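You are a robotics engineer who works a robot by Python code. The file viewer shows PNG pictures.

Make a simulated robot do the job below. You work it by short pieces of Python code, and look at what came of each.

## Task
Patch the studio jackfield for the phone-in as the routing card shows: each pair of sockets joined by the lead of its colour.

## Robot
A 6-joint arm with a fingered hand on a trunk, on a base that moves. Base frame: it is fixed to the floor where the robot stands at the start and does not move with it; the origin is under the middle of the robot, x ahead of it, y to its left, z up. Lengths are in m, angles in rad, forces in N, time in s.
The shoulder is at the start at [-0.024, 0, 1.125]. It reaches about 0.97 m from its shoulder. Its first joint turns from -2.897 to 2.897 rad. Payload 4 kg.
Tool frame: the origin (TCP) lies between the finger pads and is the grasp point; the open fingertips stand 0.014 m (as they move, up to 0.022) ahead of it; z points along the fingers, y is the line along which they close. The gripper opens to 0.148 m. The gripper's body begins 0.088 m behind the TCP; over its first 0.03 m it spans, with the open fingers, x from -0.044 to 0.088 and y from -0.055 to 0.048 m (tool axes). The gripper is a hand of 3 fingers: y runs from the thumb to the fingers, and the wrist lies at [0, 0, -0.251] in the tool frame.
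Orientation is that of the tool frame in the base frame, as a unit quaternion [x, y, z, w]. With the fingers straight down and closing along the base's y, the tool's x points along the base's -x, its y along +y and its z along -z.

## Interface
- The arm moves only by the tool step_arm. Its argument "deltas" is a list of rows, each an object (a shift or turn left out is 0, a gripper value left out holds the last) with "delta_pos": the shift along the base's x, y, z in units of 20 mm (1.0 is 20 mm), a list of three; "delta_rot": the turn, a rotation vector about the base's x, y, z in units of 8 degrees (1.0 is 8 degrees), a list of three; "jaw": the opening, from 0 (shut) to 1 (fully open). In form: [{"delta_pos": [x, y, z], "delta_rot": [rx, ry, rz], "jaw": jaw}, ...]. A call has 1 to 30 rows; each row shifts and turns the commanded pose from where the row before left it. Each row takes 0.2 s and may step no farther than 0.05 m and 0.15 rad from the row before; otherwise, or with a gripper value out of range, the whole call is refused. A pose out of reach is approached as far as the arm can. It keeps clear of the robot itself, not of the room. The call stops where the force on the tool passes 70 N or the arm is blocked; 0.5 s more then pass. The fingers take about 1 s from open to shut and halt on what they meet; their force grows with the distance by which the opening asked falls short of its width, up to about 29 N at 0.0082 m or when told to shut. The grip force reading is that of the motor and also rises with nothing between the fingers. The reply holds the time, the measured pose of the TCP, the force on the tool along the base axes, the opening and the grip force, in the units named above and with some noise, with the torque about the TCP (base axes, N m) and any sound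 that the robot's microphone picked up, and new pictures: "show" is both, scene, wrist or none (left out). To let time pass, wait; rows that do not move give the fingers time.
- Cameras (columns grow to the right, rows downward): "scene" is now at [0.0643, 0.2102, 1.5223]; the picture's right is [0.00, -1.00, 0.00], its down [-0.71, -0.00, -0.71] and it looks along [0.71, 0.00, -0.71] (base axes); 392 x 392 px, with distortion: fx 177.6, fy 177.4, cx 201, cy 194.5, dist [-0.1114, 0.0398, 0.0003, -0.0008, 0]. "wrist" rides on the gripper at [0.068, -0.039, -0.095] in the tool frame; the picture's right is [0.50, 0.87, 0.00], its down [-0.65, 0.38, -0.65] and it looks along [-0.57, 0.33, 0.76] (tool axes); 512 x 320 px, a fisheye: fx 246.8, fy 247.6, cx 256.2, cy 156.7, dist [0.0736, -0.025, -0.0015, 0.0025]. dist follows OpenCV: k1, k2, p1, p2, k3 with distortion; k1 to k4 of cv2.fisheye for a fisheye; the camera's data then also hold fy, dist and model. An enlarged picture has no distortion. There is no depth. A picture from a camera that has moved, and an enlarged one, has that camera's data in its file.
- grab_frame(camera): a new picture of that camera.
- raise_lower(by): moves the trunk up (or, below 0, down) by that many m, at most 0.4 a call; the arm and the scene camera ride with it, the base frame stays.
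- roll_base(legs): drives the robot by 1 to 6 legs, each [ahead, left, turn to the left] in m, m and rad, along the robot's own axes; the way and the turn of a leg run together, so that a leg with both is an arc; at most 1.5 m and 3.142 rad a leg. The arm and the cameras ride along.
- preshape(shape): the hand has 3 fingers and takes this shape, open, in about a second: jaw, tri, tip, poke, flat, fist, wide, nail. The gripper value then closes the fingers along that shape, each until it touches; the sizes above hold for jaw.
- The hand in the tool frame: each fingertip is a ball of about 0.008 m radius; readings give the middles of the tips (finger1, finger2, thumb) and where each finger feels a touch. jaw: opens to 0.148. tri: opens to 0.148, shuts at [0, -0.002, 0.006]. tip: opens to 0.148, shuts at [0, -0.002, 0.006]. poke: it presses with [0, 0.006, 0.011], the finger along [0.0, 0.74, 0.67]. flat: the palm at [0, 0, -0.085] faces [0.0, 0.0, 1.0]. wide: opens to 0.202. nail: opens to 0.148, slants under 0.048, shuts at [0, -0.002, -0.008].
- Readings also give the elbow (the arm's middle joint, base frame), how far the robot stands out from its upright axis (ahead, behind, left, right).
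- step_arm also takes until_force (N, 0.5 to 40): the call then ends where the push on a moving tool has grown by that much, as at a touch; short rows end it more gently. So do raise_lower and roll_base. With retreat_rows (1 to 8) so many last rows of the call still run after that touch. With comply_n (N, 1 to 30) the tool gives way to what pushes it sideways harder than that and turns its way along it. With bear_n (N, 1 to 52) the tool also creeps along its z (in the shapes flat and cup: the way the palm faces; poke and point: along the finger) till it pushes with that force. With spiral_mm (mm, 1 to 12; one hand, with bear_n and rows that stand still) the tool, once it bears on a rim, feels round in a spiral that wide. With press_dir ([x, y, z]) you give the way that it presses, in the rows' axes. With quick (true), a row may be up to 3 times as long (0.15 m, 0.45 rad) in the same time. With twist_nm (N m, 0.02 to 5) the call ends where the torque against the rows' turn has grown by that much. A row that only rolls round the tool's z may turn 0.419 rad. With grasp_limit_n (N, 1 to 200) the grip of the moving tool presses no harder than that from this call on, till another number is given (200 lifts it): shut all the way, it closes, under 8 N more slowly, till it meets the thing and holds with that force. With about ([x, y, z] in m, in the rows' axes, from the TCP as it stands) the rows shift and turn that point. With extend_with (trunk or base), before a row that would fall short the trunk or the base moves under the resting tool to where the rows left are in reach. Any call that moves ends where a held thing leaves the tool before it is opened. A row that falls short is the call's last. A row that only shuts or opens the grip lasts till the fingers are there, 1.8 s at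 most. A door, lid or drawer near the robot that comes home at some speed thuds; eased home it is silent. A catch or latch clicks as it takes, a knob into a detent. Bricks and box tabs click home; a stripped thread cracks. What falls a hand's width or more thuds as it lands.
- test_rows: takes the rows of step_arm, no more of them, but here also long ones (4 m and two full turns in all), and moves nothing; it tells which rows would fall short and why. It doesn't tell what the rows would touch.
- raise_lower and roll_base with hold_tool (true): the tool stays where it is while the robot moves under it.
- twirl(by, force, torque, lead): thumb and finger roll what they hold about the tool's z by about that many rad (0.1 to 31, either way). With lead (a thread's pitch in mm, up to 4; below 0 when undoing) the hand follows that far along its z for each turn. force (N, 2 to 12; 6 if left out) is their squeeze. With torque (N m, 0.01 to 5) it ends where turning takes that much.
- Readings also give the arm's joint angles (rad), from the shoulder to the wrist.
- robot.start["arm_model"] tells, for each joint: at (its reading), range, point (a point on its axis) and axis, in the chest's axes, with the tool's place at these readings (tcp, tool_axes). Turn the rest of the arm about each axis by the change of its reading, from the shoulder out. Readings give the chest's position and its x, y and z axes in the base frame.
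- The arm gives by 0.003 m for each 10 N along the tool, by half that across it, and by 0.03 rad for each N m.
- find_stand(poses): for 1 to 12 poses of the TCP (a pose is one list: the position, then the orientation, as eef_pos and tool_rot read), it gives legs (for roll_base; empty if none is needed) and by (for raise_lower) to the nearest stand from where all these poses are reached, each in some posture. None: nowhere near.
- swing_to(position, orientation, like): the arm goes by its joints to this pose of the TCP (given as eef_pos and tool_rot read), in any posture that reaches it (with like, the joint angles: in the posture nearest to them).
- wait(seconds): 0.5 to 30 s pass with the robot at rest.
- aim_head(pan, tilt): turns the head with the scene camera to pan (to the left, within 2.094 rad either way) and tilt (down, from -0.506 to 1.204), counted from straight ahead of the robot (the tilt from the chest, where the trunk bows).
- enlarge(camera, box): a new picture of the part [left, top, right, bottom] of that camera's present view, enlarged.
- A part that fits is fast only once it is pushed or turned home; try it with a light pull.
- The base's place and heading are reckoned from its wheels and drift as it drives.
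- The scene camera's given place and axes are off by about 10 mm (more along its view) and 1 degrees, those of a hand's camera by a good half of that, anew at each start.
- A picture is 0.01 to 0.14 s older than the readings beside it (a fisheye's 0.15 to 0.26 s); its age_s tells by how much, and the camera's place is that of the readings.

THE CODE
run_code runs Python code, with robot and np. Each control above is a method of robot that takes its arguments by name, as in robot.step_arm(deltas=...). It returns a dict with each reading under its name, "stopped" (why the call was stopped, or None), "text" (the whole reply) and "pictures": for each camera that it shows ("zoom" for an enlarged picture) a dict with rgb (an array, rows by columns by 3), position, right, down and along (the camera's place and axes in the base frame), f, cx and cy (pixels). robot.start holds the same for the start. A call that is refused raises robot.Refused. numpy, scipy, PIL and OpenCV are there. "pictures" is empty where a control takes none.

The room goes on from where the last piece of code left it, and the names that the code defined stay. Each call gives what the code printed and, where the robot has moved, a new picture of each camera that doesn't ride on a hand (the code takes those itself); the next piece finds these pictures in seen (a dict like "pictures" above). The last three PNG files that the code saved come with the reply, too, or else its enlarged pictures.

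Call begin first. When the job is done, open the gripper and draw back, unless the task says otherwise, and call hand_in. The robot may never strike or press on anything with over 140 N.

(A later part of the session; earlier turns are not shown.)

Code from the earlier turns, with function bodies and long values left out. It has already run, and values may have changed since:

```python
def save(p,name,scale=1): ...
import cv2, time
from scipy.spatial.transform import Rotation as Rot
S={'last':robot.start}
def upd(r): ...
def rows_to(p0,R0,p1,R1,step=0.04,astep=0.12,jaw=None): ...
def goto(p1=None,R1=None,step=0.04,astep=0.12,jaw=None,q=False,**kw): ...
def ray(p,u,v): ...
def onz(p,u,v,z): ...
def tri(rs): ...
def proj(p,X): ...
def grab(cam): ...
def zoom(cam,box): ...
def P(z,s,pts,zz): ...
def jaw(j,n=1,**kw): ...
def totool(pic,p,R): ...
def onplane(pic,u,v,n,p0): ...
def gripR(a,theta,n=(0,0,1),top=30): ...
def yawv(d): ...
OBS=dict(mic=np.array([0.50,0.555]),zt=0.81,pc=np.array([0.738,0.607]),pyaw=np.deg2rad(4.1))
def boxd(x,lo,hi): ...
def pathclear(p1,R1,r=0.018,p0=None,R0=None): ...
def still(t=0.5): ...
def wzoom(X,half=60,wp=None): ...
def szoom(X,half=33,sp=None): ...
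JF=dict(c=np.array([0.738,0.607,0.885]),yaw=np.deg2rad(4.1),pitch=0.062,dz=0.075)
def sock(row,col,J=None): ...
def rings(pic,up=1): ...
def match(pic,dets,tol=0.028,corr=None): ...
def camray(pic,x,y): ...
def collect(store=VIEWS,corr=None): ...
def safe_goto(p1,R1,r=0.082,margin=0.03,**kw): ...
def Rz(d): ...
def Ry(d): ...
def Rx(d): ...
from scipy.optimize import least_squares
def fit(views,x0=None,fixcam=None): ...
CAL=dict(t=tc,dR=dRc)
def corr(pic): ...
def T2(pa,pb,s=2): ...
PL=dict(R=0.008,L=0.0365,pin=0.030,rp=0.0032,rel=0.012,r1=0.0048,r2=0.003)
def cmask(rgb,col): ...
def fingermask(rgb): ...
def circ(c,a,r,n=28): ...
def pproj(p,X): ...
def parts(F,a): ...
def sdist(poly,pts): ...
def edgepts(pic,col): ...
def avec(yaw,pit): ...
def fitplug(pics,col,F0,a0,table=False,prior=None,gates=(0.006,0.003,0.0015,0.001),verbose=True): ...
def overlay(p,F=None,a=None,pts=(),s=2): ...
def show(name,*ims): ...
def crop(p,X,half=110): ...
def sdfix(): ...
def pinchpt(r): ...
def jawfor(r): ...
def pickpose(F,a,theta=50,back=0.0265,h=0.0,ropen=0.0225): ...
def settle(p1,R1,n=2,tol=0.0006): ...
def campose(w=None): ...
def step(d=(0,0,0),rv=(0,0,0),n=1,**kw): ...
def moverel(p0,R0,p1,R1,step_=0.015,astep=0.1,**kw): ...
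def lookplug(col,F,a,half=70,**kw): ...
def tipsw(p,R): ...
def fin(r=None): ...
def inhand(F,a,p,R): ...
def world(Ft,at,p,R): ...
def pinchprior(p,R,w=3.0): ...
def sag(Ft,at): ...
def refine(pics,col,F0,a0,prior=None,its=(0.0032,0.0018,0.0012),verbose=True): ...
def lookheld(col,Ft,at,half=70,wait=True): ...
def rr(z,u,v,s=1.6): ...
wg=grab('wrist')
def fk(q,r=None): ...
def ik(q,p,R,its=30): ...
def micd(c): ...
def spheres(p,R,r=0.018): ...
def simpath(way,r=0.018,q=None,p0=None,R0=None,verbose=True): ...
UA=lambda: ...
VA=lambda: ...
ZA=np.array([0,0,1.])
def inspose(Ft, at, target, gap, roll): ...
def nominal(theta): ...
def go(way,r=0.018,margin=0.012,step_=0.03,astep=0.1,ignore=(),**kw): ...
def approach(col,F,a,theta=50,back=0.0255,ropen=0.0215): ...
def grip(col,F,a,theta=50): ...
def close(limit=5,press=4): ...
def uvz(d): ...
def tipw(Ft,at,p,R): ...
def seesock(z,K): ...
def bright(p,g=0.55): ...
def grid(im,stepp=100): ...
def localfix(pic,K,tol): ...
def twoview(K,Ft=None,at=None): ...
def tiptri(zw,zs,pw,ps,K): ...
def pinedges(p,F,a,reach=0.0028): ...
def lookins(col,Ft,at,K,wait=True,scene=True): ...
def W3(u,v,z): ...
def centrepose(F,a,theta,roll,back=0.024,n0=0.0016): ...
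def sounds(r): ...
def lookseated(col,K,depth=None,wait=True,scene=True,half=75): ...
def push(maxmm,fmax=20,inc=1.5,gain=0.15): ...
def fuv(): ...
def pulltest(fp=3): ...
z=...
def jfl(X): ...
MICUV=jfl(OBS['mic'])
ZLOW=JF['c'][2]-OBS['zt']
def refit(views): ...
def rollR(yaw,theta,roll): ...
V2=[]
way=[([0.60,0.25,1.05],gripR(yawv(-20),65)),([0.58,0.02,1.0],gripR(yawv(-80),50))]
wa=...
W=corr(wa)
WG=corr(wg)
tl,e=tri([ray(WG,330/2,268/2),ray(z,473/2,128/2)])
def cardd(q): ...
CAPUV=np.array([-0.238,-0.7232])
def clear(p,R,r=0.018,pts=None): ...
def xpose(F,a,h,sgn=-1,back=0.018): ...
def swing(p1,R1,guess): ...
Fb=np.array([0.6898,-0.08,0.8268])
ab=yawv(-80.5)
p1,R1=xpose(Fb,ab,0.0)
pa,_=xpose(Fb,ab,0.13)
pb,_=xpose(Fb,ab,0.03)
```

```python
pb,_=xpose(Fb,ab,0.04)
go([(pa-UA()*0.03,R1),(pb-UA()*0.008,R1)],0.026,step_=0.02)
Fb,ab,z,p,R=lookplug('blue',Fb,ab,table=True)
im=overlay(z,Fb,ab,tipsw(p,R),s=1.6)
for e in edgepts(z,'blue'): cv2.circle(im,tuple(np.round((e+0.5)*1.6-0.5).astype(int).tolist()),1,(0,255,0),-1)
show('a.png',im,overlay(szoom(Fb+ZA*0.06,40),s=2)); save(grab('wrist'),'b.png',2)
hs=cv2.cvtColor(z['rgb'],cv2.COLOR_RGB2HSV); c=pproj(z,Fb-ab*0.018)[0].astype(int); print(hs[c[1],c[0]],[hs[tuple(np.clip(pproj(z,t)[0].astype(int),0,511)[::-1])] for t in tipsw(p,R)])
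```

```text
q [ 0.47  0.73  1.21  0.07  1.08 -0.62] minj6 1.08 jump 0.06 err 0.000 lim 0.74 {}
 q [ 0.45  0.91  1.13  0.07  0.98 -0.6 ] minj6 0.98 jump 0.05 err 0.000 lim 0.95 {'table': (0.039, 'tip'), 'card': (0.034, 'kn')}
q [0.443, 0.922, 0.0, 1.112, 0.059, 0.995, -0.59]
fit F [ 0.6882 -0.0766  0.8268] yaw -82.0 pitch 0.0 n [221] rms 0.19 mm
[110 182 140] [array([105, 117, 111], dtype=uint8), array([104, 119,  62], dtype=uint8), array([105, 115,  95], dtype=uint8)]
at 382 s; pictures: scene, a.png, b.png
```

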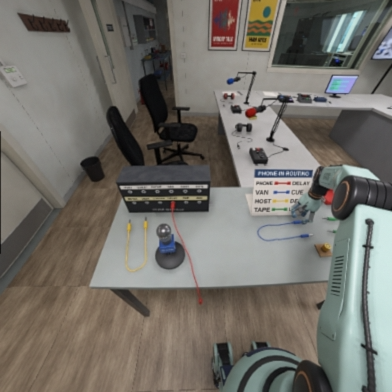

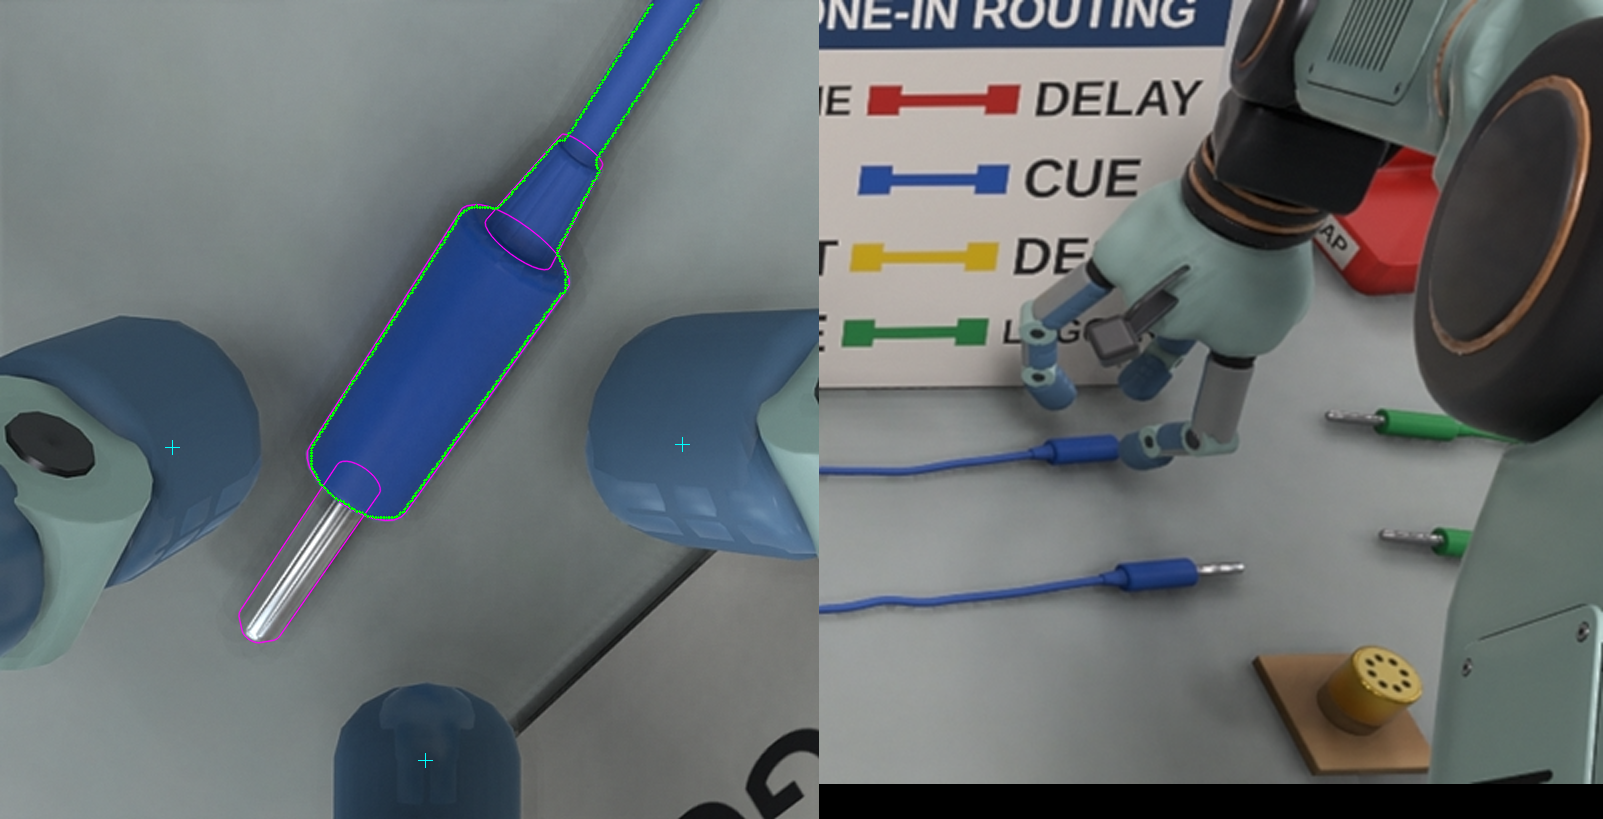

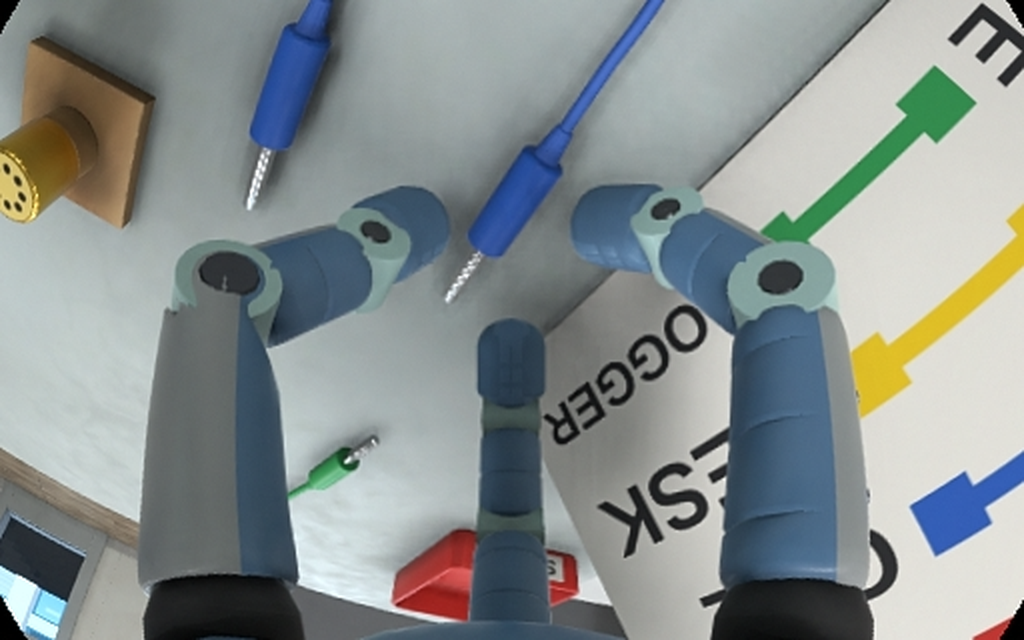

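```python
def xgrip(col,F,a,sgn=-1,limit=8):
    for h in (0.02,0.006):
        F,a,z,p,R=lookplug(col,F,a,table=True)
        p1,R1=xpose(F,a,h,sgn); print('move',((p1-p)*1000).round(1)); assert np.linalg.norm((p1-p)[:2])<0.02
        r=moverel(p,R,p1,R1,0.006,0.05,until_force=3)
        if r['stopped']: print(r['stopped']); return None
    step((0,0,-0.010),n=10,until_force=2.5); fin(); print(campose()[0][2]-0.014-OBS['zt'])
    jaw(0.0,5,grasp_limit_n=5); fin(); jaw(0.0,3,grasp_limit_n=limit); fin()
    step((0,0,0.008),n=4); fin(); step((0,0,0.022),n=3); still(); fin()
    z=corr(wzoom(F+ZA*0.03,80)); show('a.png',overlay(z,s=1.6),overlay(szoom(F+ZA*0.04,40),s=2))
    return F,a
res=xgrip('blue',Fb,ab)
```

```text
fit F [ 0.6883 -0.0766  0.8268] yaw -82.0 pitch 0.0 n [220] rms 0.19 mm
move [  5.5   1.8 -18.1]
fit F [ 0.6887 -0.076   0.8268] yaw -82.2 pitch 0.0 n [242] rms 0.17 mm
move [  0.2  -0.5 -15.1]
w 0.0373 gf 0.0 F [-0.1, 0.6, 1.3] radii [27.1671 25.7624 26.4121] touch [None, None, [0.004, -0.0278, 0.0152]] stop stopped in row 9: the force on the tool changed by as much as was asked; the commanded pose now lies on the row's line, as far along as the tool got
-4.4303100708131815e-05
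w 0.0174 gf 5.0 F [-0.01, 0.1, 1.56] radii [ 8.14   10.5394 19.804 ] touch [[0.0062, -0.0006, 0.0063], [-0.0073, 0.0011, 0.0047], [-0.0003, -0.0152, 0.0088]] stop None
w 0.0167 gf 7.5 F [-0.08, 0.04, 1.1] radii [ 7.4202  9.259  19.804 ] touch [[0.0048, 0.0004, 0.0063], [-0.0061, 0.0021, 0.0046], [-0.0002, -0.0153, 0.0076]] stop None
w 0.016 gf 7.9 F [-0.7, -0.2, 0.4] radii [ 7.569   9.2439 19.804 ] touch [[0.005, 0.0014, 0.0055], [-0.0062, 0.0006, 0.005], [-0.0004, -0.0155, 0.0071]] stop None
w 0.016 gf 8.2 F [0.21, 0.08, -0.44] radii [ 7.569   9.2439 19.804 ] touch [[0.0059, 0.0002, 0.0056], [-0.0068, 0.0007, 0.005], [0.0002, -0.0155, 0.0065]] stop None
at 394 s; pictures: scene, a.png
```

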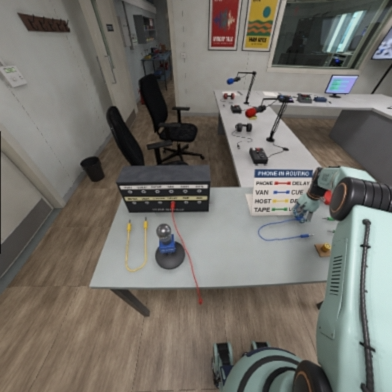

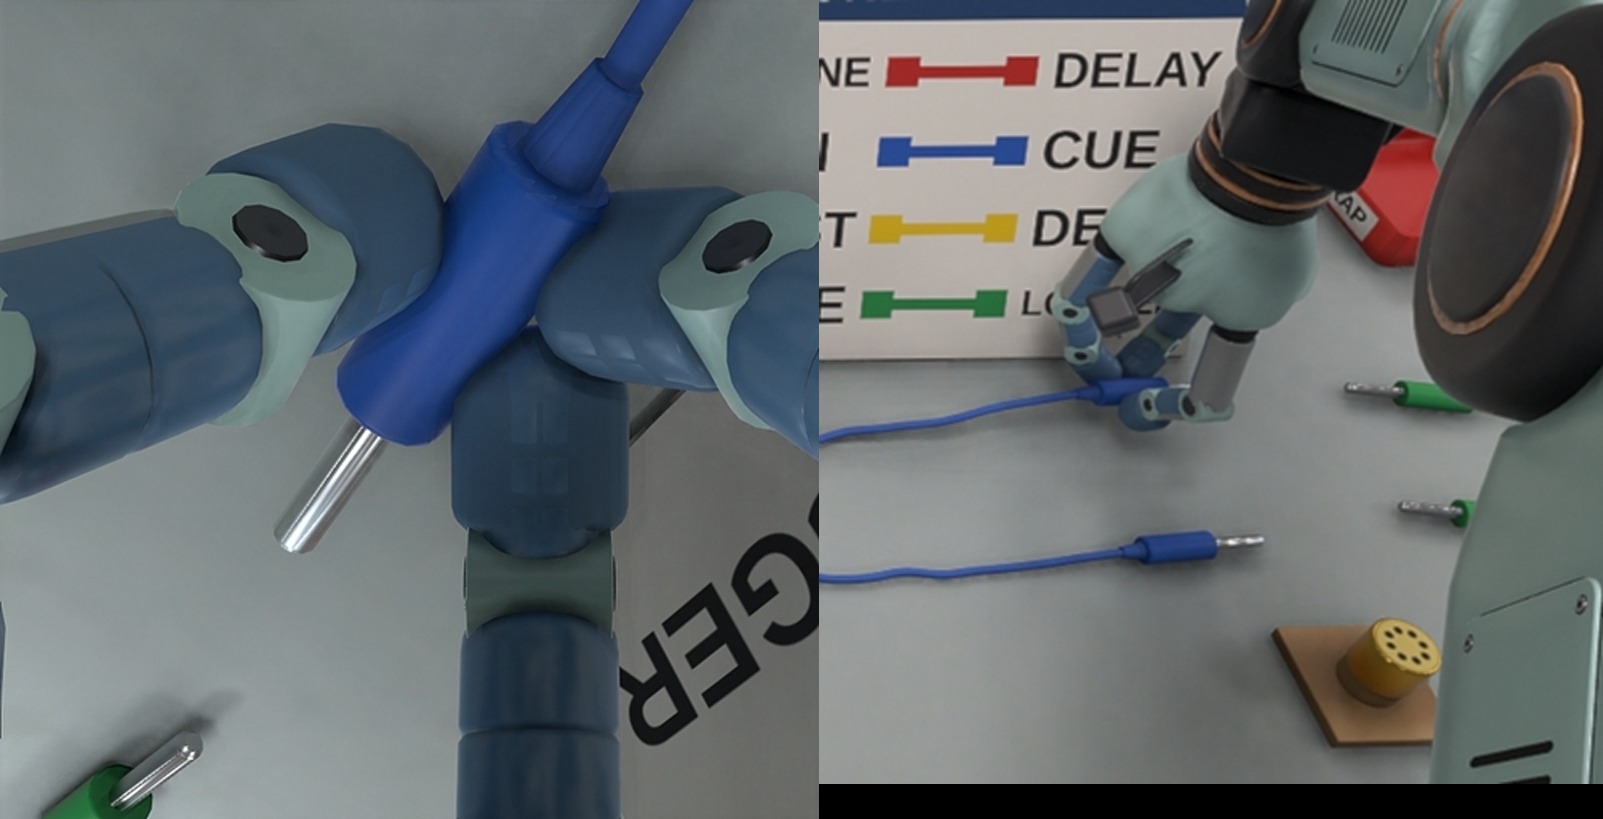

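```python
def JP(u,v,z=None): 
    X=JF['c']+UA()*u+VA()*v; X[2]=OBS['zt'] if z is None else z; return X
def tableview(name='a.png',box=None):
    sp=grab('scene')
    if box is None:
        uv=proj(sp,np.array([JP(-0.45,0.1),JP(-0.45,-0.75),JP(0,0.1,1.05),JP(0,-0.75,1.05)])); lo=np.clip(uv.min(0),0,392); hi=np.clip(uv.max(0),0,392); box=[lo[0],lo[1],hi[0],hi[1]]
    z=zoom('scene',box); save(z,name,2.5); return z
jaw(0.0,2,grasp_limit_n=12)
ims=[]
for (u,v,yw) in [(-0.11,-0.56,-75),(-0.10,-0.44,-50),(-0.10,-0.35,-20)]:
    p1,R1=xpose(JP(u,v),yawv(yw),0.03,back=0)
    if not go([(p1,R1)],0.02,step_=0.015,astep=0.06): break
    fin(); ims.append(cv2.resize(tableview()['rgb'],None,fx=1.3,fy=1.3))
show('a.png',*ims); save(grab('wrist'),'b.png',2)
```

```text
q [ 0.31  0.78  1.43  0.06  0.8  -0.56] minj6 0.80 jump 0.08 err 0.000 lim 1.07 {'table': (0.029, 'tip'), 'card': (0.03, 'kn')}
q [0.312, 0.773, 0.0, 1.436, 0.056, 0.805, -0.559]
w 0.0159 gf 11.8 F [-0.5, 0.3, -0.2] radii [ 8.3869  8.1988 18.7131] touch [[0.0025, 0.0018, 0.0052], [-0.0038, 0.0023, 0.0045], [-0.0008, -0.0142, 0.0069]] stop None
 q [ 0.1   0.73  1.52  0.02  0.76 -0.77] minj6 0.76 jump 0.03 err 0.000 lim 1.05 {'table': (0.028, 'tip'), 'card': (0.027, 'kn')}
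q [0.108, 0.724, 0.0, 1.529, 0.017, 0.757, -0.77]
w 0.0158 gf 12.0 F [-0.5, 0.3, 0.4] radii [ 7.0803  8.1988 18.7131] touch [[0.0036, 0.0023, 0.0049], [-0.0041, 0.0018, 0.0044], [0.0001, -0.0136, 0.0071]] stop None
 q [-0.06  0.72  1.54 -0.01  0.74 -1.11] minj6 0.74 jump 0.04 err 0.000 lim 1.02 {'table': (0.029, 'tip'), 'card': (0.026, 'kn')}
q [-0.054, 0.721, 0.0, 1.538, -0.012, 0.749, -1.108]
w 0.0155 gf 11.7 F [0.2, 0.0, -0.2] radii [ 7.0803  8.1988 20.6039] touch [[0.0016, 0.0028, 0.0046], None, [0.0005, -0.0149, 0.0065]] stop None
at 401 s; pictures: scene, a.png, b.png
```

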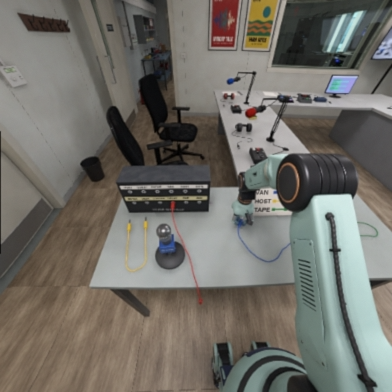

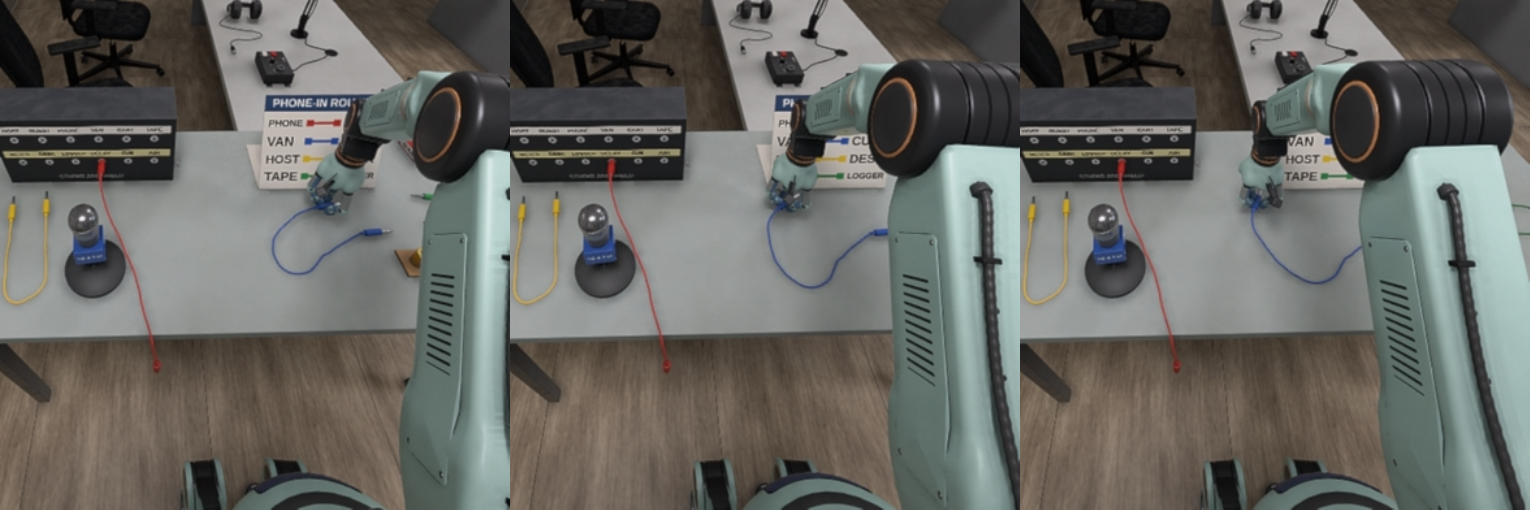

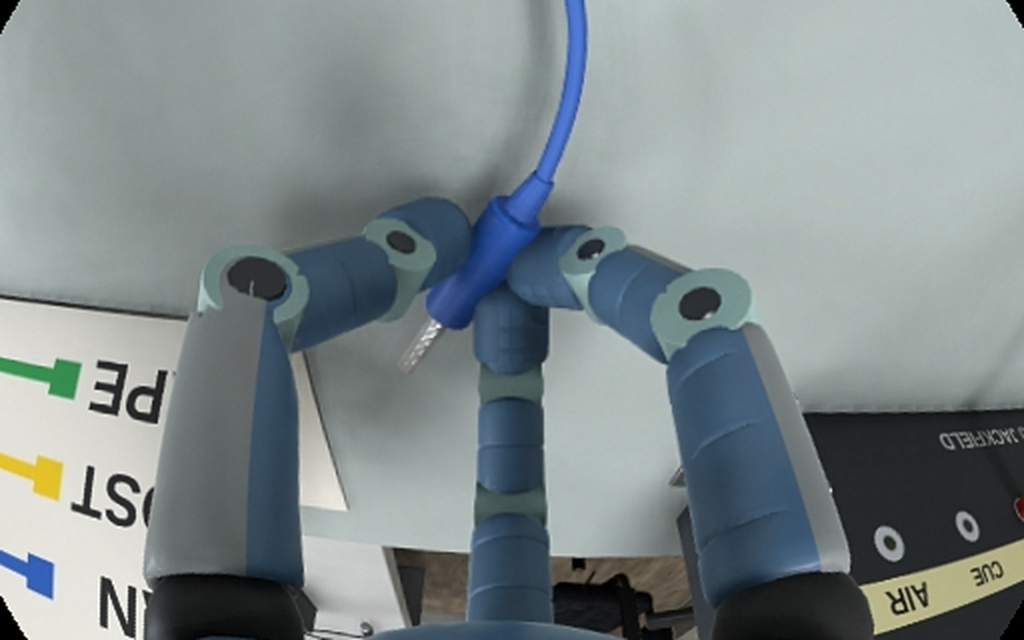

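```python
p1,R1=xpose(JP(-0.085,-0.28),yawv(5),0.008,back=0)
go([(p1+ZA*0.02,R1),(p1,R1)],0.02,step_=0.015,astep=0.06,ignore=('table',))
step((0,0,-0.012),n=8,until_force=2); fin()
jaw(jawfor(0.026),3,grasp_limit_n=5); step((0,0,0.02),n=3)
Fb,ab,z,p,R=lookplug('blue',JP(-0.067,-0.28,0.8268),yawv(5),table=True)
show('a.png',overlay(z,Fb,ab,tipsw(p,R),s=1.6),overlay(tableview(),s=2))
```

```text
q [-0.18  0.77  1.45 -0.03  0.79 -1.41] minj6 0.75 jump 0.04 err 0.000 lim 1.03 {'table': (0.027, 'tip'), 'box': (0.045, 'kn')}
 q [-0.18  0.8   1.45 -0.03  0.76 -1.41] minj6 0.76 jump 0.02 err 0.000 lim 1.11 {'table': (0.007, 'tip'), 'box': (0.045, 'kn')}
q [-0.175, 0.805, 0.0, 1.443, -0.03, 0.766, -1.419]
w 0.0159 gf 12.1 F [0.1, -0.5, 0.0] radii [ 7.0803  8.1988 20.6039] touch [[0.003, 0.0017, 0.0055], None, [-0.0002, -0.0134, 0.0067]] stop stopped in row 8: the force on the tool changed by as much as was asked; the commanded pose now lies on the row's line, as far along as the tool got
fit F [0.6713 0.3186 0.8268] yaw 15.2 pitch -0.0 n [131] rms 0.47 mm
at 409 s; pictures: scene, a.png
```

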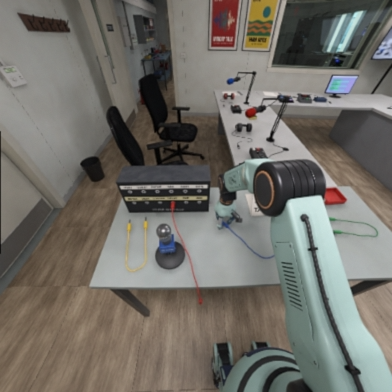

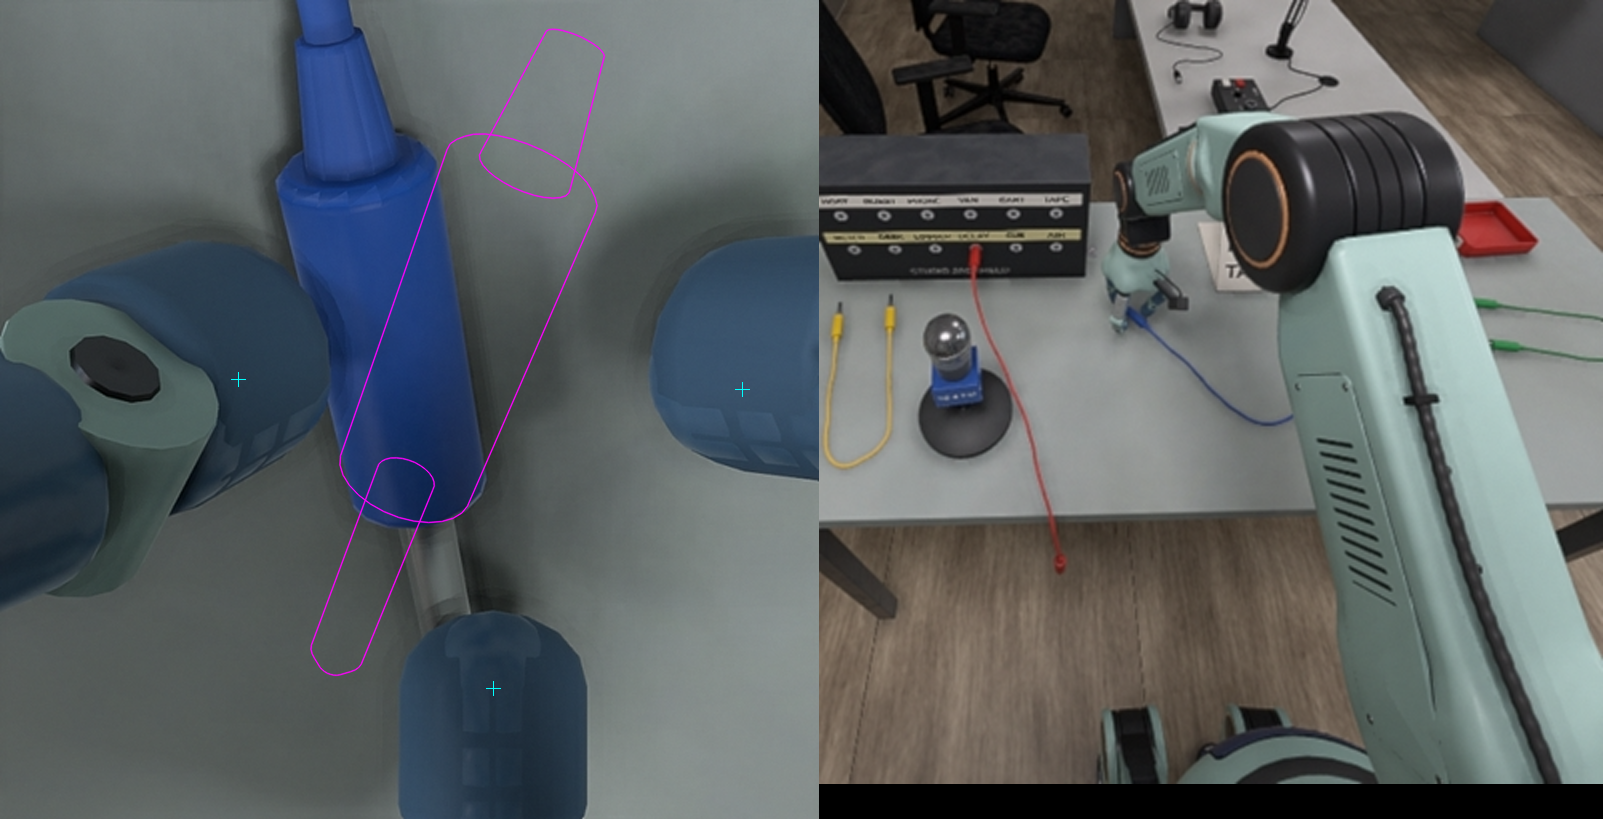

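```python
def findplug(pic,col,near,rad=0.08):
    m=cmask(pic['rgb'],col); res=0.0005; n=int(rad/res); xs=near[0]+np.arange(-n,n)*res; ys=near[1]+np.arange(-n,n)*res
    X,Y=np.meshgrid(xs,ys); Pw=np.stack([X.ravel(),Y.ravel(),np.full(X.size,OBS['zt']+0.0073)],1)
    uv=proj(pic,Pw).astype(np.float32); top=cv2.remap(m,uv[:,0].reshape(X.shape),uv[:,1].reshape(X.shape),cv2.INTER_NEAREST)
    op=cv2.morphologyEx(top,cv2.MORPH_OPEN,cv2.getStructuringElement(cv2.MORPH_ELLIPSE,(21,21)))
    k,lab,st,cen=cv2.connectedComponentsWithStats(op); out=[]
    for i in range(1,k):
        if st[i,4]*res*res<0.00025: continue
        P_=np.stack([X[lab==i],Y[lab==i]],1); c=P_.mean(0); d=np.linalg.svd(P_-c,full_matrices=False)[2][0]
        Q=np.stack([X[top>0],Y[top>0]],1)-c; s=Q@d; l=np.abs(Q@[-d[1],d[0]])
        if ((s>0.025)&(s<0.045)&(l<0.012)).sum()>((s<-0.025)&(s>-0.045)&(l<0.012)).sum(): d=-d
        out.append((np.linalg.norm(c-near[:2]),np.r_[c+d*0.019,OBS['zt']+0.0073],np.r_[d,0]))
    out.sort(key=lambda t:t[0]); return [(o[1],o[2]) for o in out]
def locate(col,near,rad=0.08):
    still(); w=grab('wrist'); z=corr(wzoom(near,95,w)); c=findplug(z,col,np.array(near),rad); print([(F.round(4),round(np.rad2deg(np.arctan2(a[1],a[0])),1)) for F,a in c])
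    F,a=fitplug([z],col,c[0][0],c[0][1],table=True); p,R=campose(w); show('a.png',overlay(z,F,a,s=1.6)); return F,a
step((0,0,0.03),n=3)
Fb,ab=locate('blue',JP(-0.085,-0.28,0.8268))
p1,R1=xpose(Fb,ab,0.03,back=0.027); simpath([(p1,R1),(p1-ZA*0.03,R1)],0.026)
```

```text
[(array([0.672 , 0.3212, 0.8268]), np.float64(41.8))]
fit F [0.6711 0.3205 0.8268] yaw 42.2 pitch 0.0 n [347] rms 0.22 mm
 q [-0.16  0.73  1.52 -0.03  0.76 -2.08] minj6 0.76 jump 0.07 err 0.000 lim 0.92 {'table': (0.029, 'tip'), 'box': (0.043, 'kn')}
 q [-0.16  0.79  1.51 -0.03  0.71 -2.08] minj6 0.71 jump 0.03 err 0.000 lim 0.92 {'table': (-0.001, 'tip'), 'box': (0.068, 'wrist')}
at 410 s; pictures: scene, a.png
```

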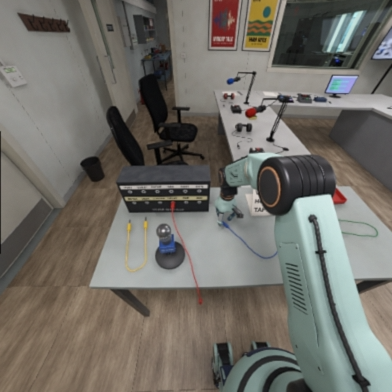

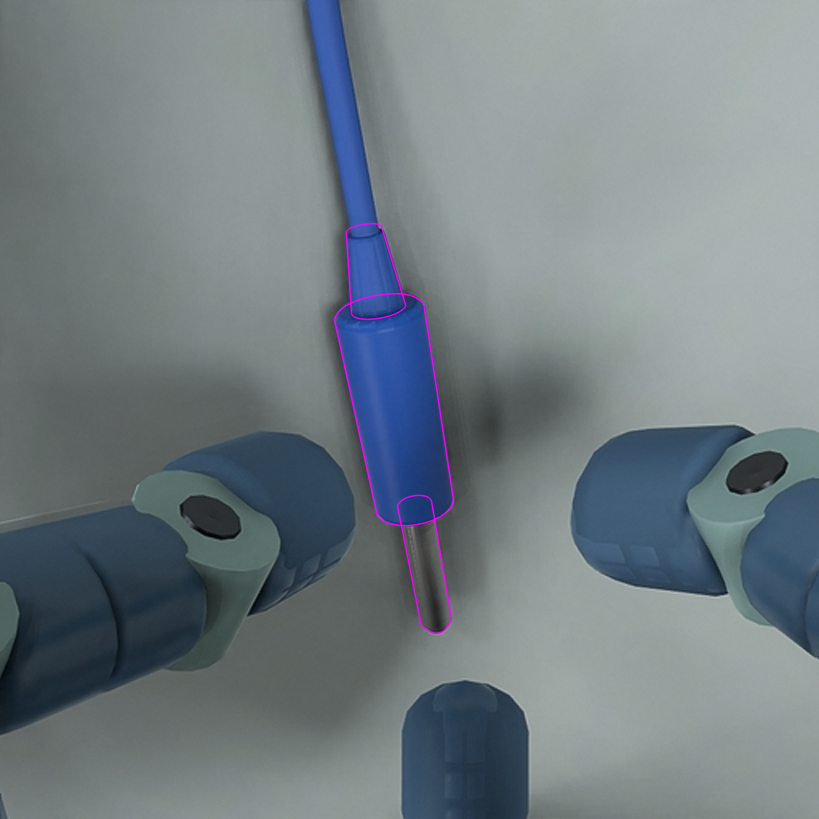

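```python
def xpose(F,a,h,sgn=-1,back=0.026,y0=-0.0075):
    x=sgn*a; zz=-ZA; R=Rot.from_matrix(np.stack([x,np.cross(zz,x),zz],1))
    p=F-a*back-R.apply([0,y0,0]); p[2]=OBS['zt']+0.014+h
    return p,R
def jawprior(p,R,w=1.0):
    tp=np.array(S['last']['fingertips']); M=R.apply([0,(tp[2,1]+(tp[0,1]+tp[1,1])/2)/2+0.0003,0.0065])+p; y=R.apply([0,1,0])
    def f(F,a):
        d=M-F; d=d-(d@a)*a; n=np.cross(a,y); return np.array([d@y*1000*w*1.5,d@n*1000*w*0.7,(a@y)*57*0.1])
    return f
def desc(Ft,at):
    print('in hand F',(Ft*1000).round(1),'theta %.1f yawdev %.1f'%(np.rad2deg(np.arctan2(at[2],-at[0])),np.rad2deg(np.arcsin(at[1]))),'d %.1f'%((Ft-np.array([0,Ft[1],0.0065]))@at*1000))
def lookj(col,Ft,at,K=None,wait=True,scene=True,pin=True,half=75):
    if wait: still()
    w=grab('wrist'); p,R=campose(w); Fw,aw=world(Ft,at,p,R); z=wzoom(Fw-aw*0.004,half,w); p,R=campose(z); z=corr(z)
    if K is not None:
        z,sh=localfix(z,K,0.012)
        if sh is not None: p=p+sh
    Fw,aw=world(Ft,at,p,R); pr=jawprior(p,R)
    def prior(F,a): return np.r_[pr(F,a),(F-Fw)*1000*0.2,(a-aw)*57*0.05]
    F1,a1=fitplug([z],col,Fw,aw,prior=prior,gates=(0.004,0.002,0.001),verbose=False)
    if pin: F1,a1=refine([z],col,F1,a1,prior=prior)
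    Ft,at=inhand(F1,a1,p,R); desc(Ft,at)
    ims=[overlay(bright(z,0.7),F1,a1,[] if K is None else [sock(*K)],s=800/512)]
    if K is not None: print('TIP-sock uvz',uvz(F1+a1*PL['pin']-sock(*K)),'front',uvz(F1-sock(*K)),'axis',uvz(a1)/1000)
    if scene:
        zs=szoom(F1,30)
        if K is not None: zs,_=localfix(zs,K,0.028)
        ims.append(overlay(bright(zs,0.7),F1 if K is not None else None,a1,s=800/392))
    show('a.png',*ims)
    return Ft,at,z,p,R
def xgrip(col,F,a,sgn=-1,limit=10,back=0.026):
    for h in (0.02,0.006):
        F,a,z,p,R=lookplug(col,F,a,table=True)
        p1,R1=xpose(F,a,h,sgn,back); print('move',((p1-p)*1000).round(1)); assert np.linalg.norm((p1-p)[:2])<0.02
        r=moverel(p,R,p1,R1,0.006,0.05,until_force=3)
        if r['stopped']: print(r['stopped']); return None
    step((0,0,-0.010),n=10,until_force=2.5); fin(); print('tip height',campose()[0][2]-0.014-OBS['zt'])
    jaw(0.0,5,grasp_limit_n=5); fin(); jaw(0.0,3,grasp_limit_n=limit); fin()
    step((0,0,0.008),n=4); step((0,0,0.022),n=3); fin()
    Ft,at,z,p,R=lookj(col,np.array([sgn*back,-0.007,0.0065]),np.array([sgn*1.,0,0])); fin()
    return Ft,at
jaw(jawfor(0.028),2)
p1,R1=xpose(Fb,ab,0.03); go([(p1,R1)],0.027)
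Ft,at=xgrip('blue',Fb,ab)
```

```text
q [-0.16  0.73  1.52 -0.03  0.76 -2.07] minj6 0.76 jump 0.07 err 0.000 lim 0.93 {'table': (0.029, 'tip'), 'box': (0.043, 'kn')}
q [-0.157, 0.735, 0.0, 1.515, -0.026, 0.757, -2.086]
fit F [0.6719 0.3216 0.8268] yaw 41.9 pitch 0.0 n [399] rms 0.14 mm
move [ -0.9  -0.5 -10.6]
fit F [0.6726 0.3208 0.8268] yaw 42.2 pitch 0.0 n [233] rms 0.22 mm
move [ -1.    0.5 -12.6]
w 0.0416 gf 0.0 F [-0.5, -0.5, 0.6] radii [28.0066 26.874  27.6   ] touch [[0.0248, 0.0116, 0.0144], None, None] stop stopped in row 8: the force on the tool changed by as much as was asked; the commanded pose now lies on the row's line, as far along as the tool got
tip height 0.00019551853149435416
w 0.0187 gf 4.4 F [0.11, 0.0, 0.73] radii [14.9773 16.0078 17.7003] touch [[0.0095, 0.0038, 0.0062], [-0.0122, 0.0014, 0.006], [0.0001, -0.0124, 0.0081]] stop None
w 0.0171 gf 9.3 F [0.01, -0.21, 0.8] radii [13.228  13.0602 15.9113] touch [[0.0083, 0.0036, 0.0063], [-0.0098, 0.0025, 0.0061], [-0.0015, -0.0118, 0.0077]] stop None
w 0.018 gf 6.5 F [-0.1, 0.1, -0.7] radii [13.4807 12.2788 15.1083] touch [[0.0078, 0.0038, 0.0054], [-0.0095, 0.0022, 0.0052], [-0.0013, -0.0106, 0.0073]] stop None
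refined F [0.674  0.3214 0.8543] yaw 33.0 pitch -0.3 [(195, 0.14), (80, 0.11)]
in hand F [-28.5  -8.3   8.4] theta 0.5 yawdev -9.3 d 28.1
w 0.018 gf 6.3 F [-0.2, 0.16, -0.05] radii [13.4807 12.2788 15.1083] touch [[0.0078, 0.0043, 0.0047], [-0.0084, 0.0016, 0.0046], [-0.0006, -0.0112, 0.0068]] stop None
at 423 s; pictures: scene, a.png
```

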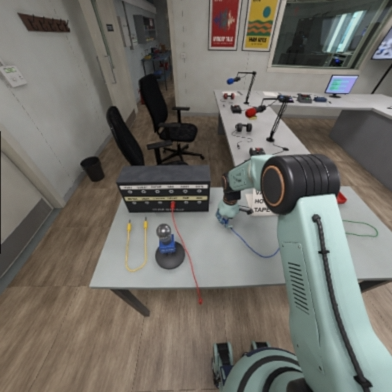

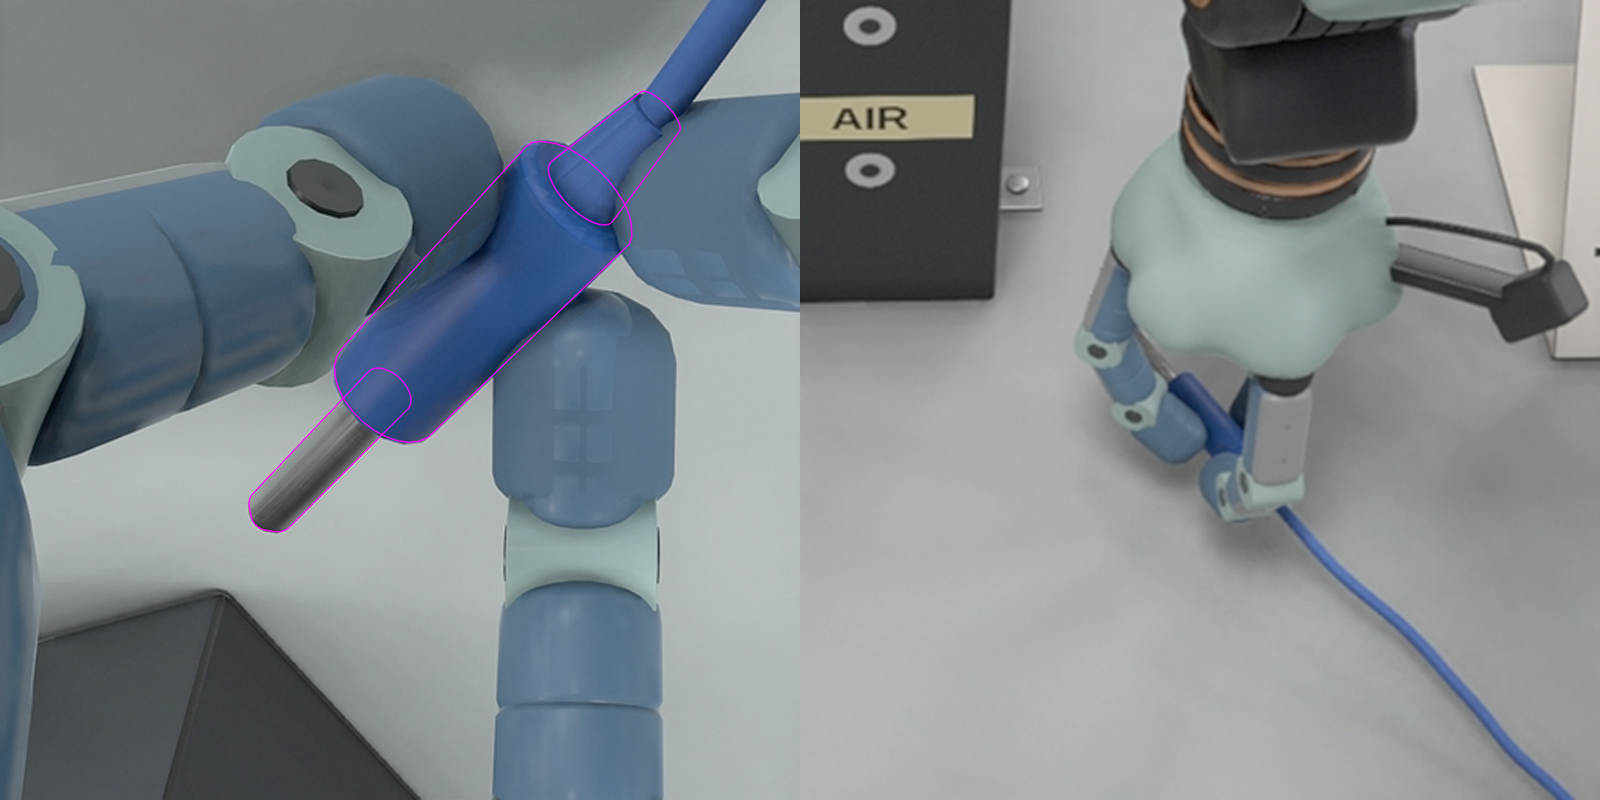

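```python
def jpose(Ft,at,tip,beta=8,roll=0,yaw=0):
    a=Rz(yaw).apply(UA()*np.cos(np.deg2rad(beta))+ZA*np.sin(np.deg2rad(beta))); n=ZA*np.cos(np.deg2rad(roll))-VA()*np.sin(np.deg2rad(roll)); n=n-a*(n@a); n/=np.linalg.norm(n)
    nt=-ZA+at*at[2]; nt/=np.linalg.norm(nt)
    R=Rot.from_matrix(np.stack([a,n,np.cross(a,n)],1)@np.stack([at,nt,np.cross(at,nt)],1).T)
    return tip-R.apply(Ft+at*PL['pin']),R
def pushpose(K,depth,theta=35,roll=0,d=0.026,y0=-0.0045):
    t=np.deg2rad(theta); at=np.array([-np.cos(t),0,np.sin(t)]); Ft=np.array([0,y0,0.006])+at*d
    return jpose(Ft,at,sock(*K)+UA()*depth,0,roll)
K=(0,5); p,R=campose()
for roll in (0,12):
    way=[(p+[0,0,0.05],R),jpose(Ft,at,sock(*K)+W3(-20,-130,0),8,roll,15),jpose(Ft,at,sock(*K)+W3(-10,0,0),8,roll),jpose(Ft,at,sock(*K)+W3(10,0,0),8,roll),pushpose(K,0.010,35,roll),pushpose(K,0.030,35,roll)]
    simpath(way,0.014); print()
```

```text
q [-0.16  0.65  1.52 -0.03  0.84 -2.08] minj6 0.80 jump 0.04 err 0.000 lim 0.92 {'table': (0.054, 'tip'), 'box': (0.072, 'base')}
 q [-0.23  0.66  1.56 -0.04  0.65 -1.75] minj6 0.65 jump 0.09 err 0.000 lim 1.00 {'table': (0.063, 'tip'), 'box': (0.042, 'kn')}
 q [-0.48  0.81  1.27 -0.17  0.82 -1.17] minj6 0.66 jump 0.09 err 0.000 lim 1.03 {'table': (0.063, 'tip'), 'box': (0.024, 'kn'), 'mic': (0.073, 'kn')}
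 q [-0.46  0.86  1.17 -0.16  0.87 -1.19] minj6 0.84 jump 0.05 err 0.000 lim 1.13 {'table': (0.063, 'tip'), 'box': (0.004, 'kn')}
 q [-0.55  0.71  1.63 -1.22  0.37  0.04] minj6 0.37 jump 0.26 err 0.000 lim 0.93 {'table': (0.063, 'tip'), 'box': (0.006, 'kn'), 'mic': (0.034, 'neck2')}
 q [-0.53  0.74  1.56 -1.13  0.38 -0.08] minj6 0.38 jump 0.06 err 0.000 lim 0.97 {'table': (0.064, 'tip'), 'box': (0.0, 'kn'), 'mic': (0.039, 'wrist')}

 q [-0.16  0.65  1.52 -0.03  0.84 -2.08] minj6 0.80 jump 0.04 err 0.000 lim 0.92 {'table': (0.054, 'tip'), 'box': (0.072, 'base')}
 q [-0.14  0.68  1.54  0.32  0.71 -2.12] minj6 0.71 jump 0.08 err 0.000 lim 0.89 {'table': (0.064, 'tip'), 'box': (0.041, 'kn')}
 q [-0.4   0.76  1.38  0.15  0.67 -1.48] minj6 0.66 jump 0.09 err 0.000 lim 0.97 {'table': (0.063, 'tip'), 'box': (0.025, 'kn'), 'mic': (0.076, 'kn')}
 q [-0.38  0.8   1.29  0.15  0.72 -1.49] minj6 0.69 jump 0.05 err 0.000 lim 1.23 {'table': (0.063, 'tip'), 'box': (0.005, 'kn')}
 q [-0.47  0.67  1.72 -1.6   0.15  0.48] minj6 0.13 jump 0.69 err 0.000 lim 0.85 {'table': (0.064, 'tip'), 'box': (0.007, 'kn'), 'mic': (0.055, 'neck2')}
 q [-0.46  0.7   1.64 -1.31  0.14  0.18] minj6 0.14 jump 0.15 err 0.000 lim 0.88 {'table': (0.067, 'tip'), 'box': (0.0, 'kn'), 'mic': (0.06, 'neck2')}
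at 423 s; pictures: none, as the robot has not moved
```

```python
way=[(p+[0,0,0.05],R),jpose(Ft,at,sock(*K)+W3(-22,-130,0),8,0,15),jpose(Ft,at,sock(*K)+W3(-13,0,0),8,0)]
go(way,0.014,step_=0.012,astep=0.06,until_force=5); fin()
Ft,at,z,p,R=lookj('blue',Ft,at,K); fin(); tableview('b.png')
```

```text
q [-0.16  0.65  1.52 -0.03  0.84 -2.08] minj6 0.80 jump 0.05 err 0.000 lim 0.92 {'table': (0.053, 'tip'), 'box': (0.073, 'base')}
 q [-0.23  0.65  1.57 -0.04  0.64 -1.75] minj6 0.64 jump 0.09 err 0.000 lim 1.00 {'table': (0.063, 'tip'), 'box': (0.044, 'kn')}
 q [-0.48  0.8   1.29 -0.17  0.81 -1.16] minj6 0.66 jump 0.09 err 0.000 lim 1.02 {'table': (0.063, 'tip'), 'box': (0.027, 'kn'), 'mic': (0.07, 'kn')}
q [-0.478, 0.799, 0.0, 1.278, -0.166, 0.824, -1.178]
w 0.0176 gf 7.5 F [0.1, 0.1, -0.7] radii [13.4807 12.2788 16.9047] touch [[0.0078, 0.0037, 0.0067], [-0.0095, 0.0019, 0.005], [-0.0006, -0.0111, 0.0063]] stop None
no ring seen
refined F [0.6943 0.5014 0.8928] yaw 7.5 pitch 0.1 [(122, 0.31), (55, 0.26)]
in hand F [-31.2  -7.8  11.9] theta 8.0 yawdev -5.8 d 31.5
TIP-sock uvz [-8.8  2.1 -7. ] front [-38.2   0.2  -7. ] axis [0.9978 0.0659 0.0015]
fixed on [(0, 6), (1, 4)] [ 0.9 -0.3  1. ]
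w 0.0176 gf 7.5 F [0.48, 0.41, 0.24] radii [13.4807 12.2788 16.9047] touch [[0.0077, 0.0035, 0.0062], [-0.0094, 0.0017, 0.005], [-0.0005, -0.0104, 0.0069]] stop None
at 435 s; pictures: scene, a.png, b.png
```

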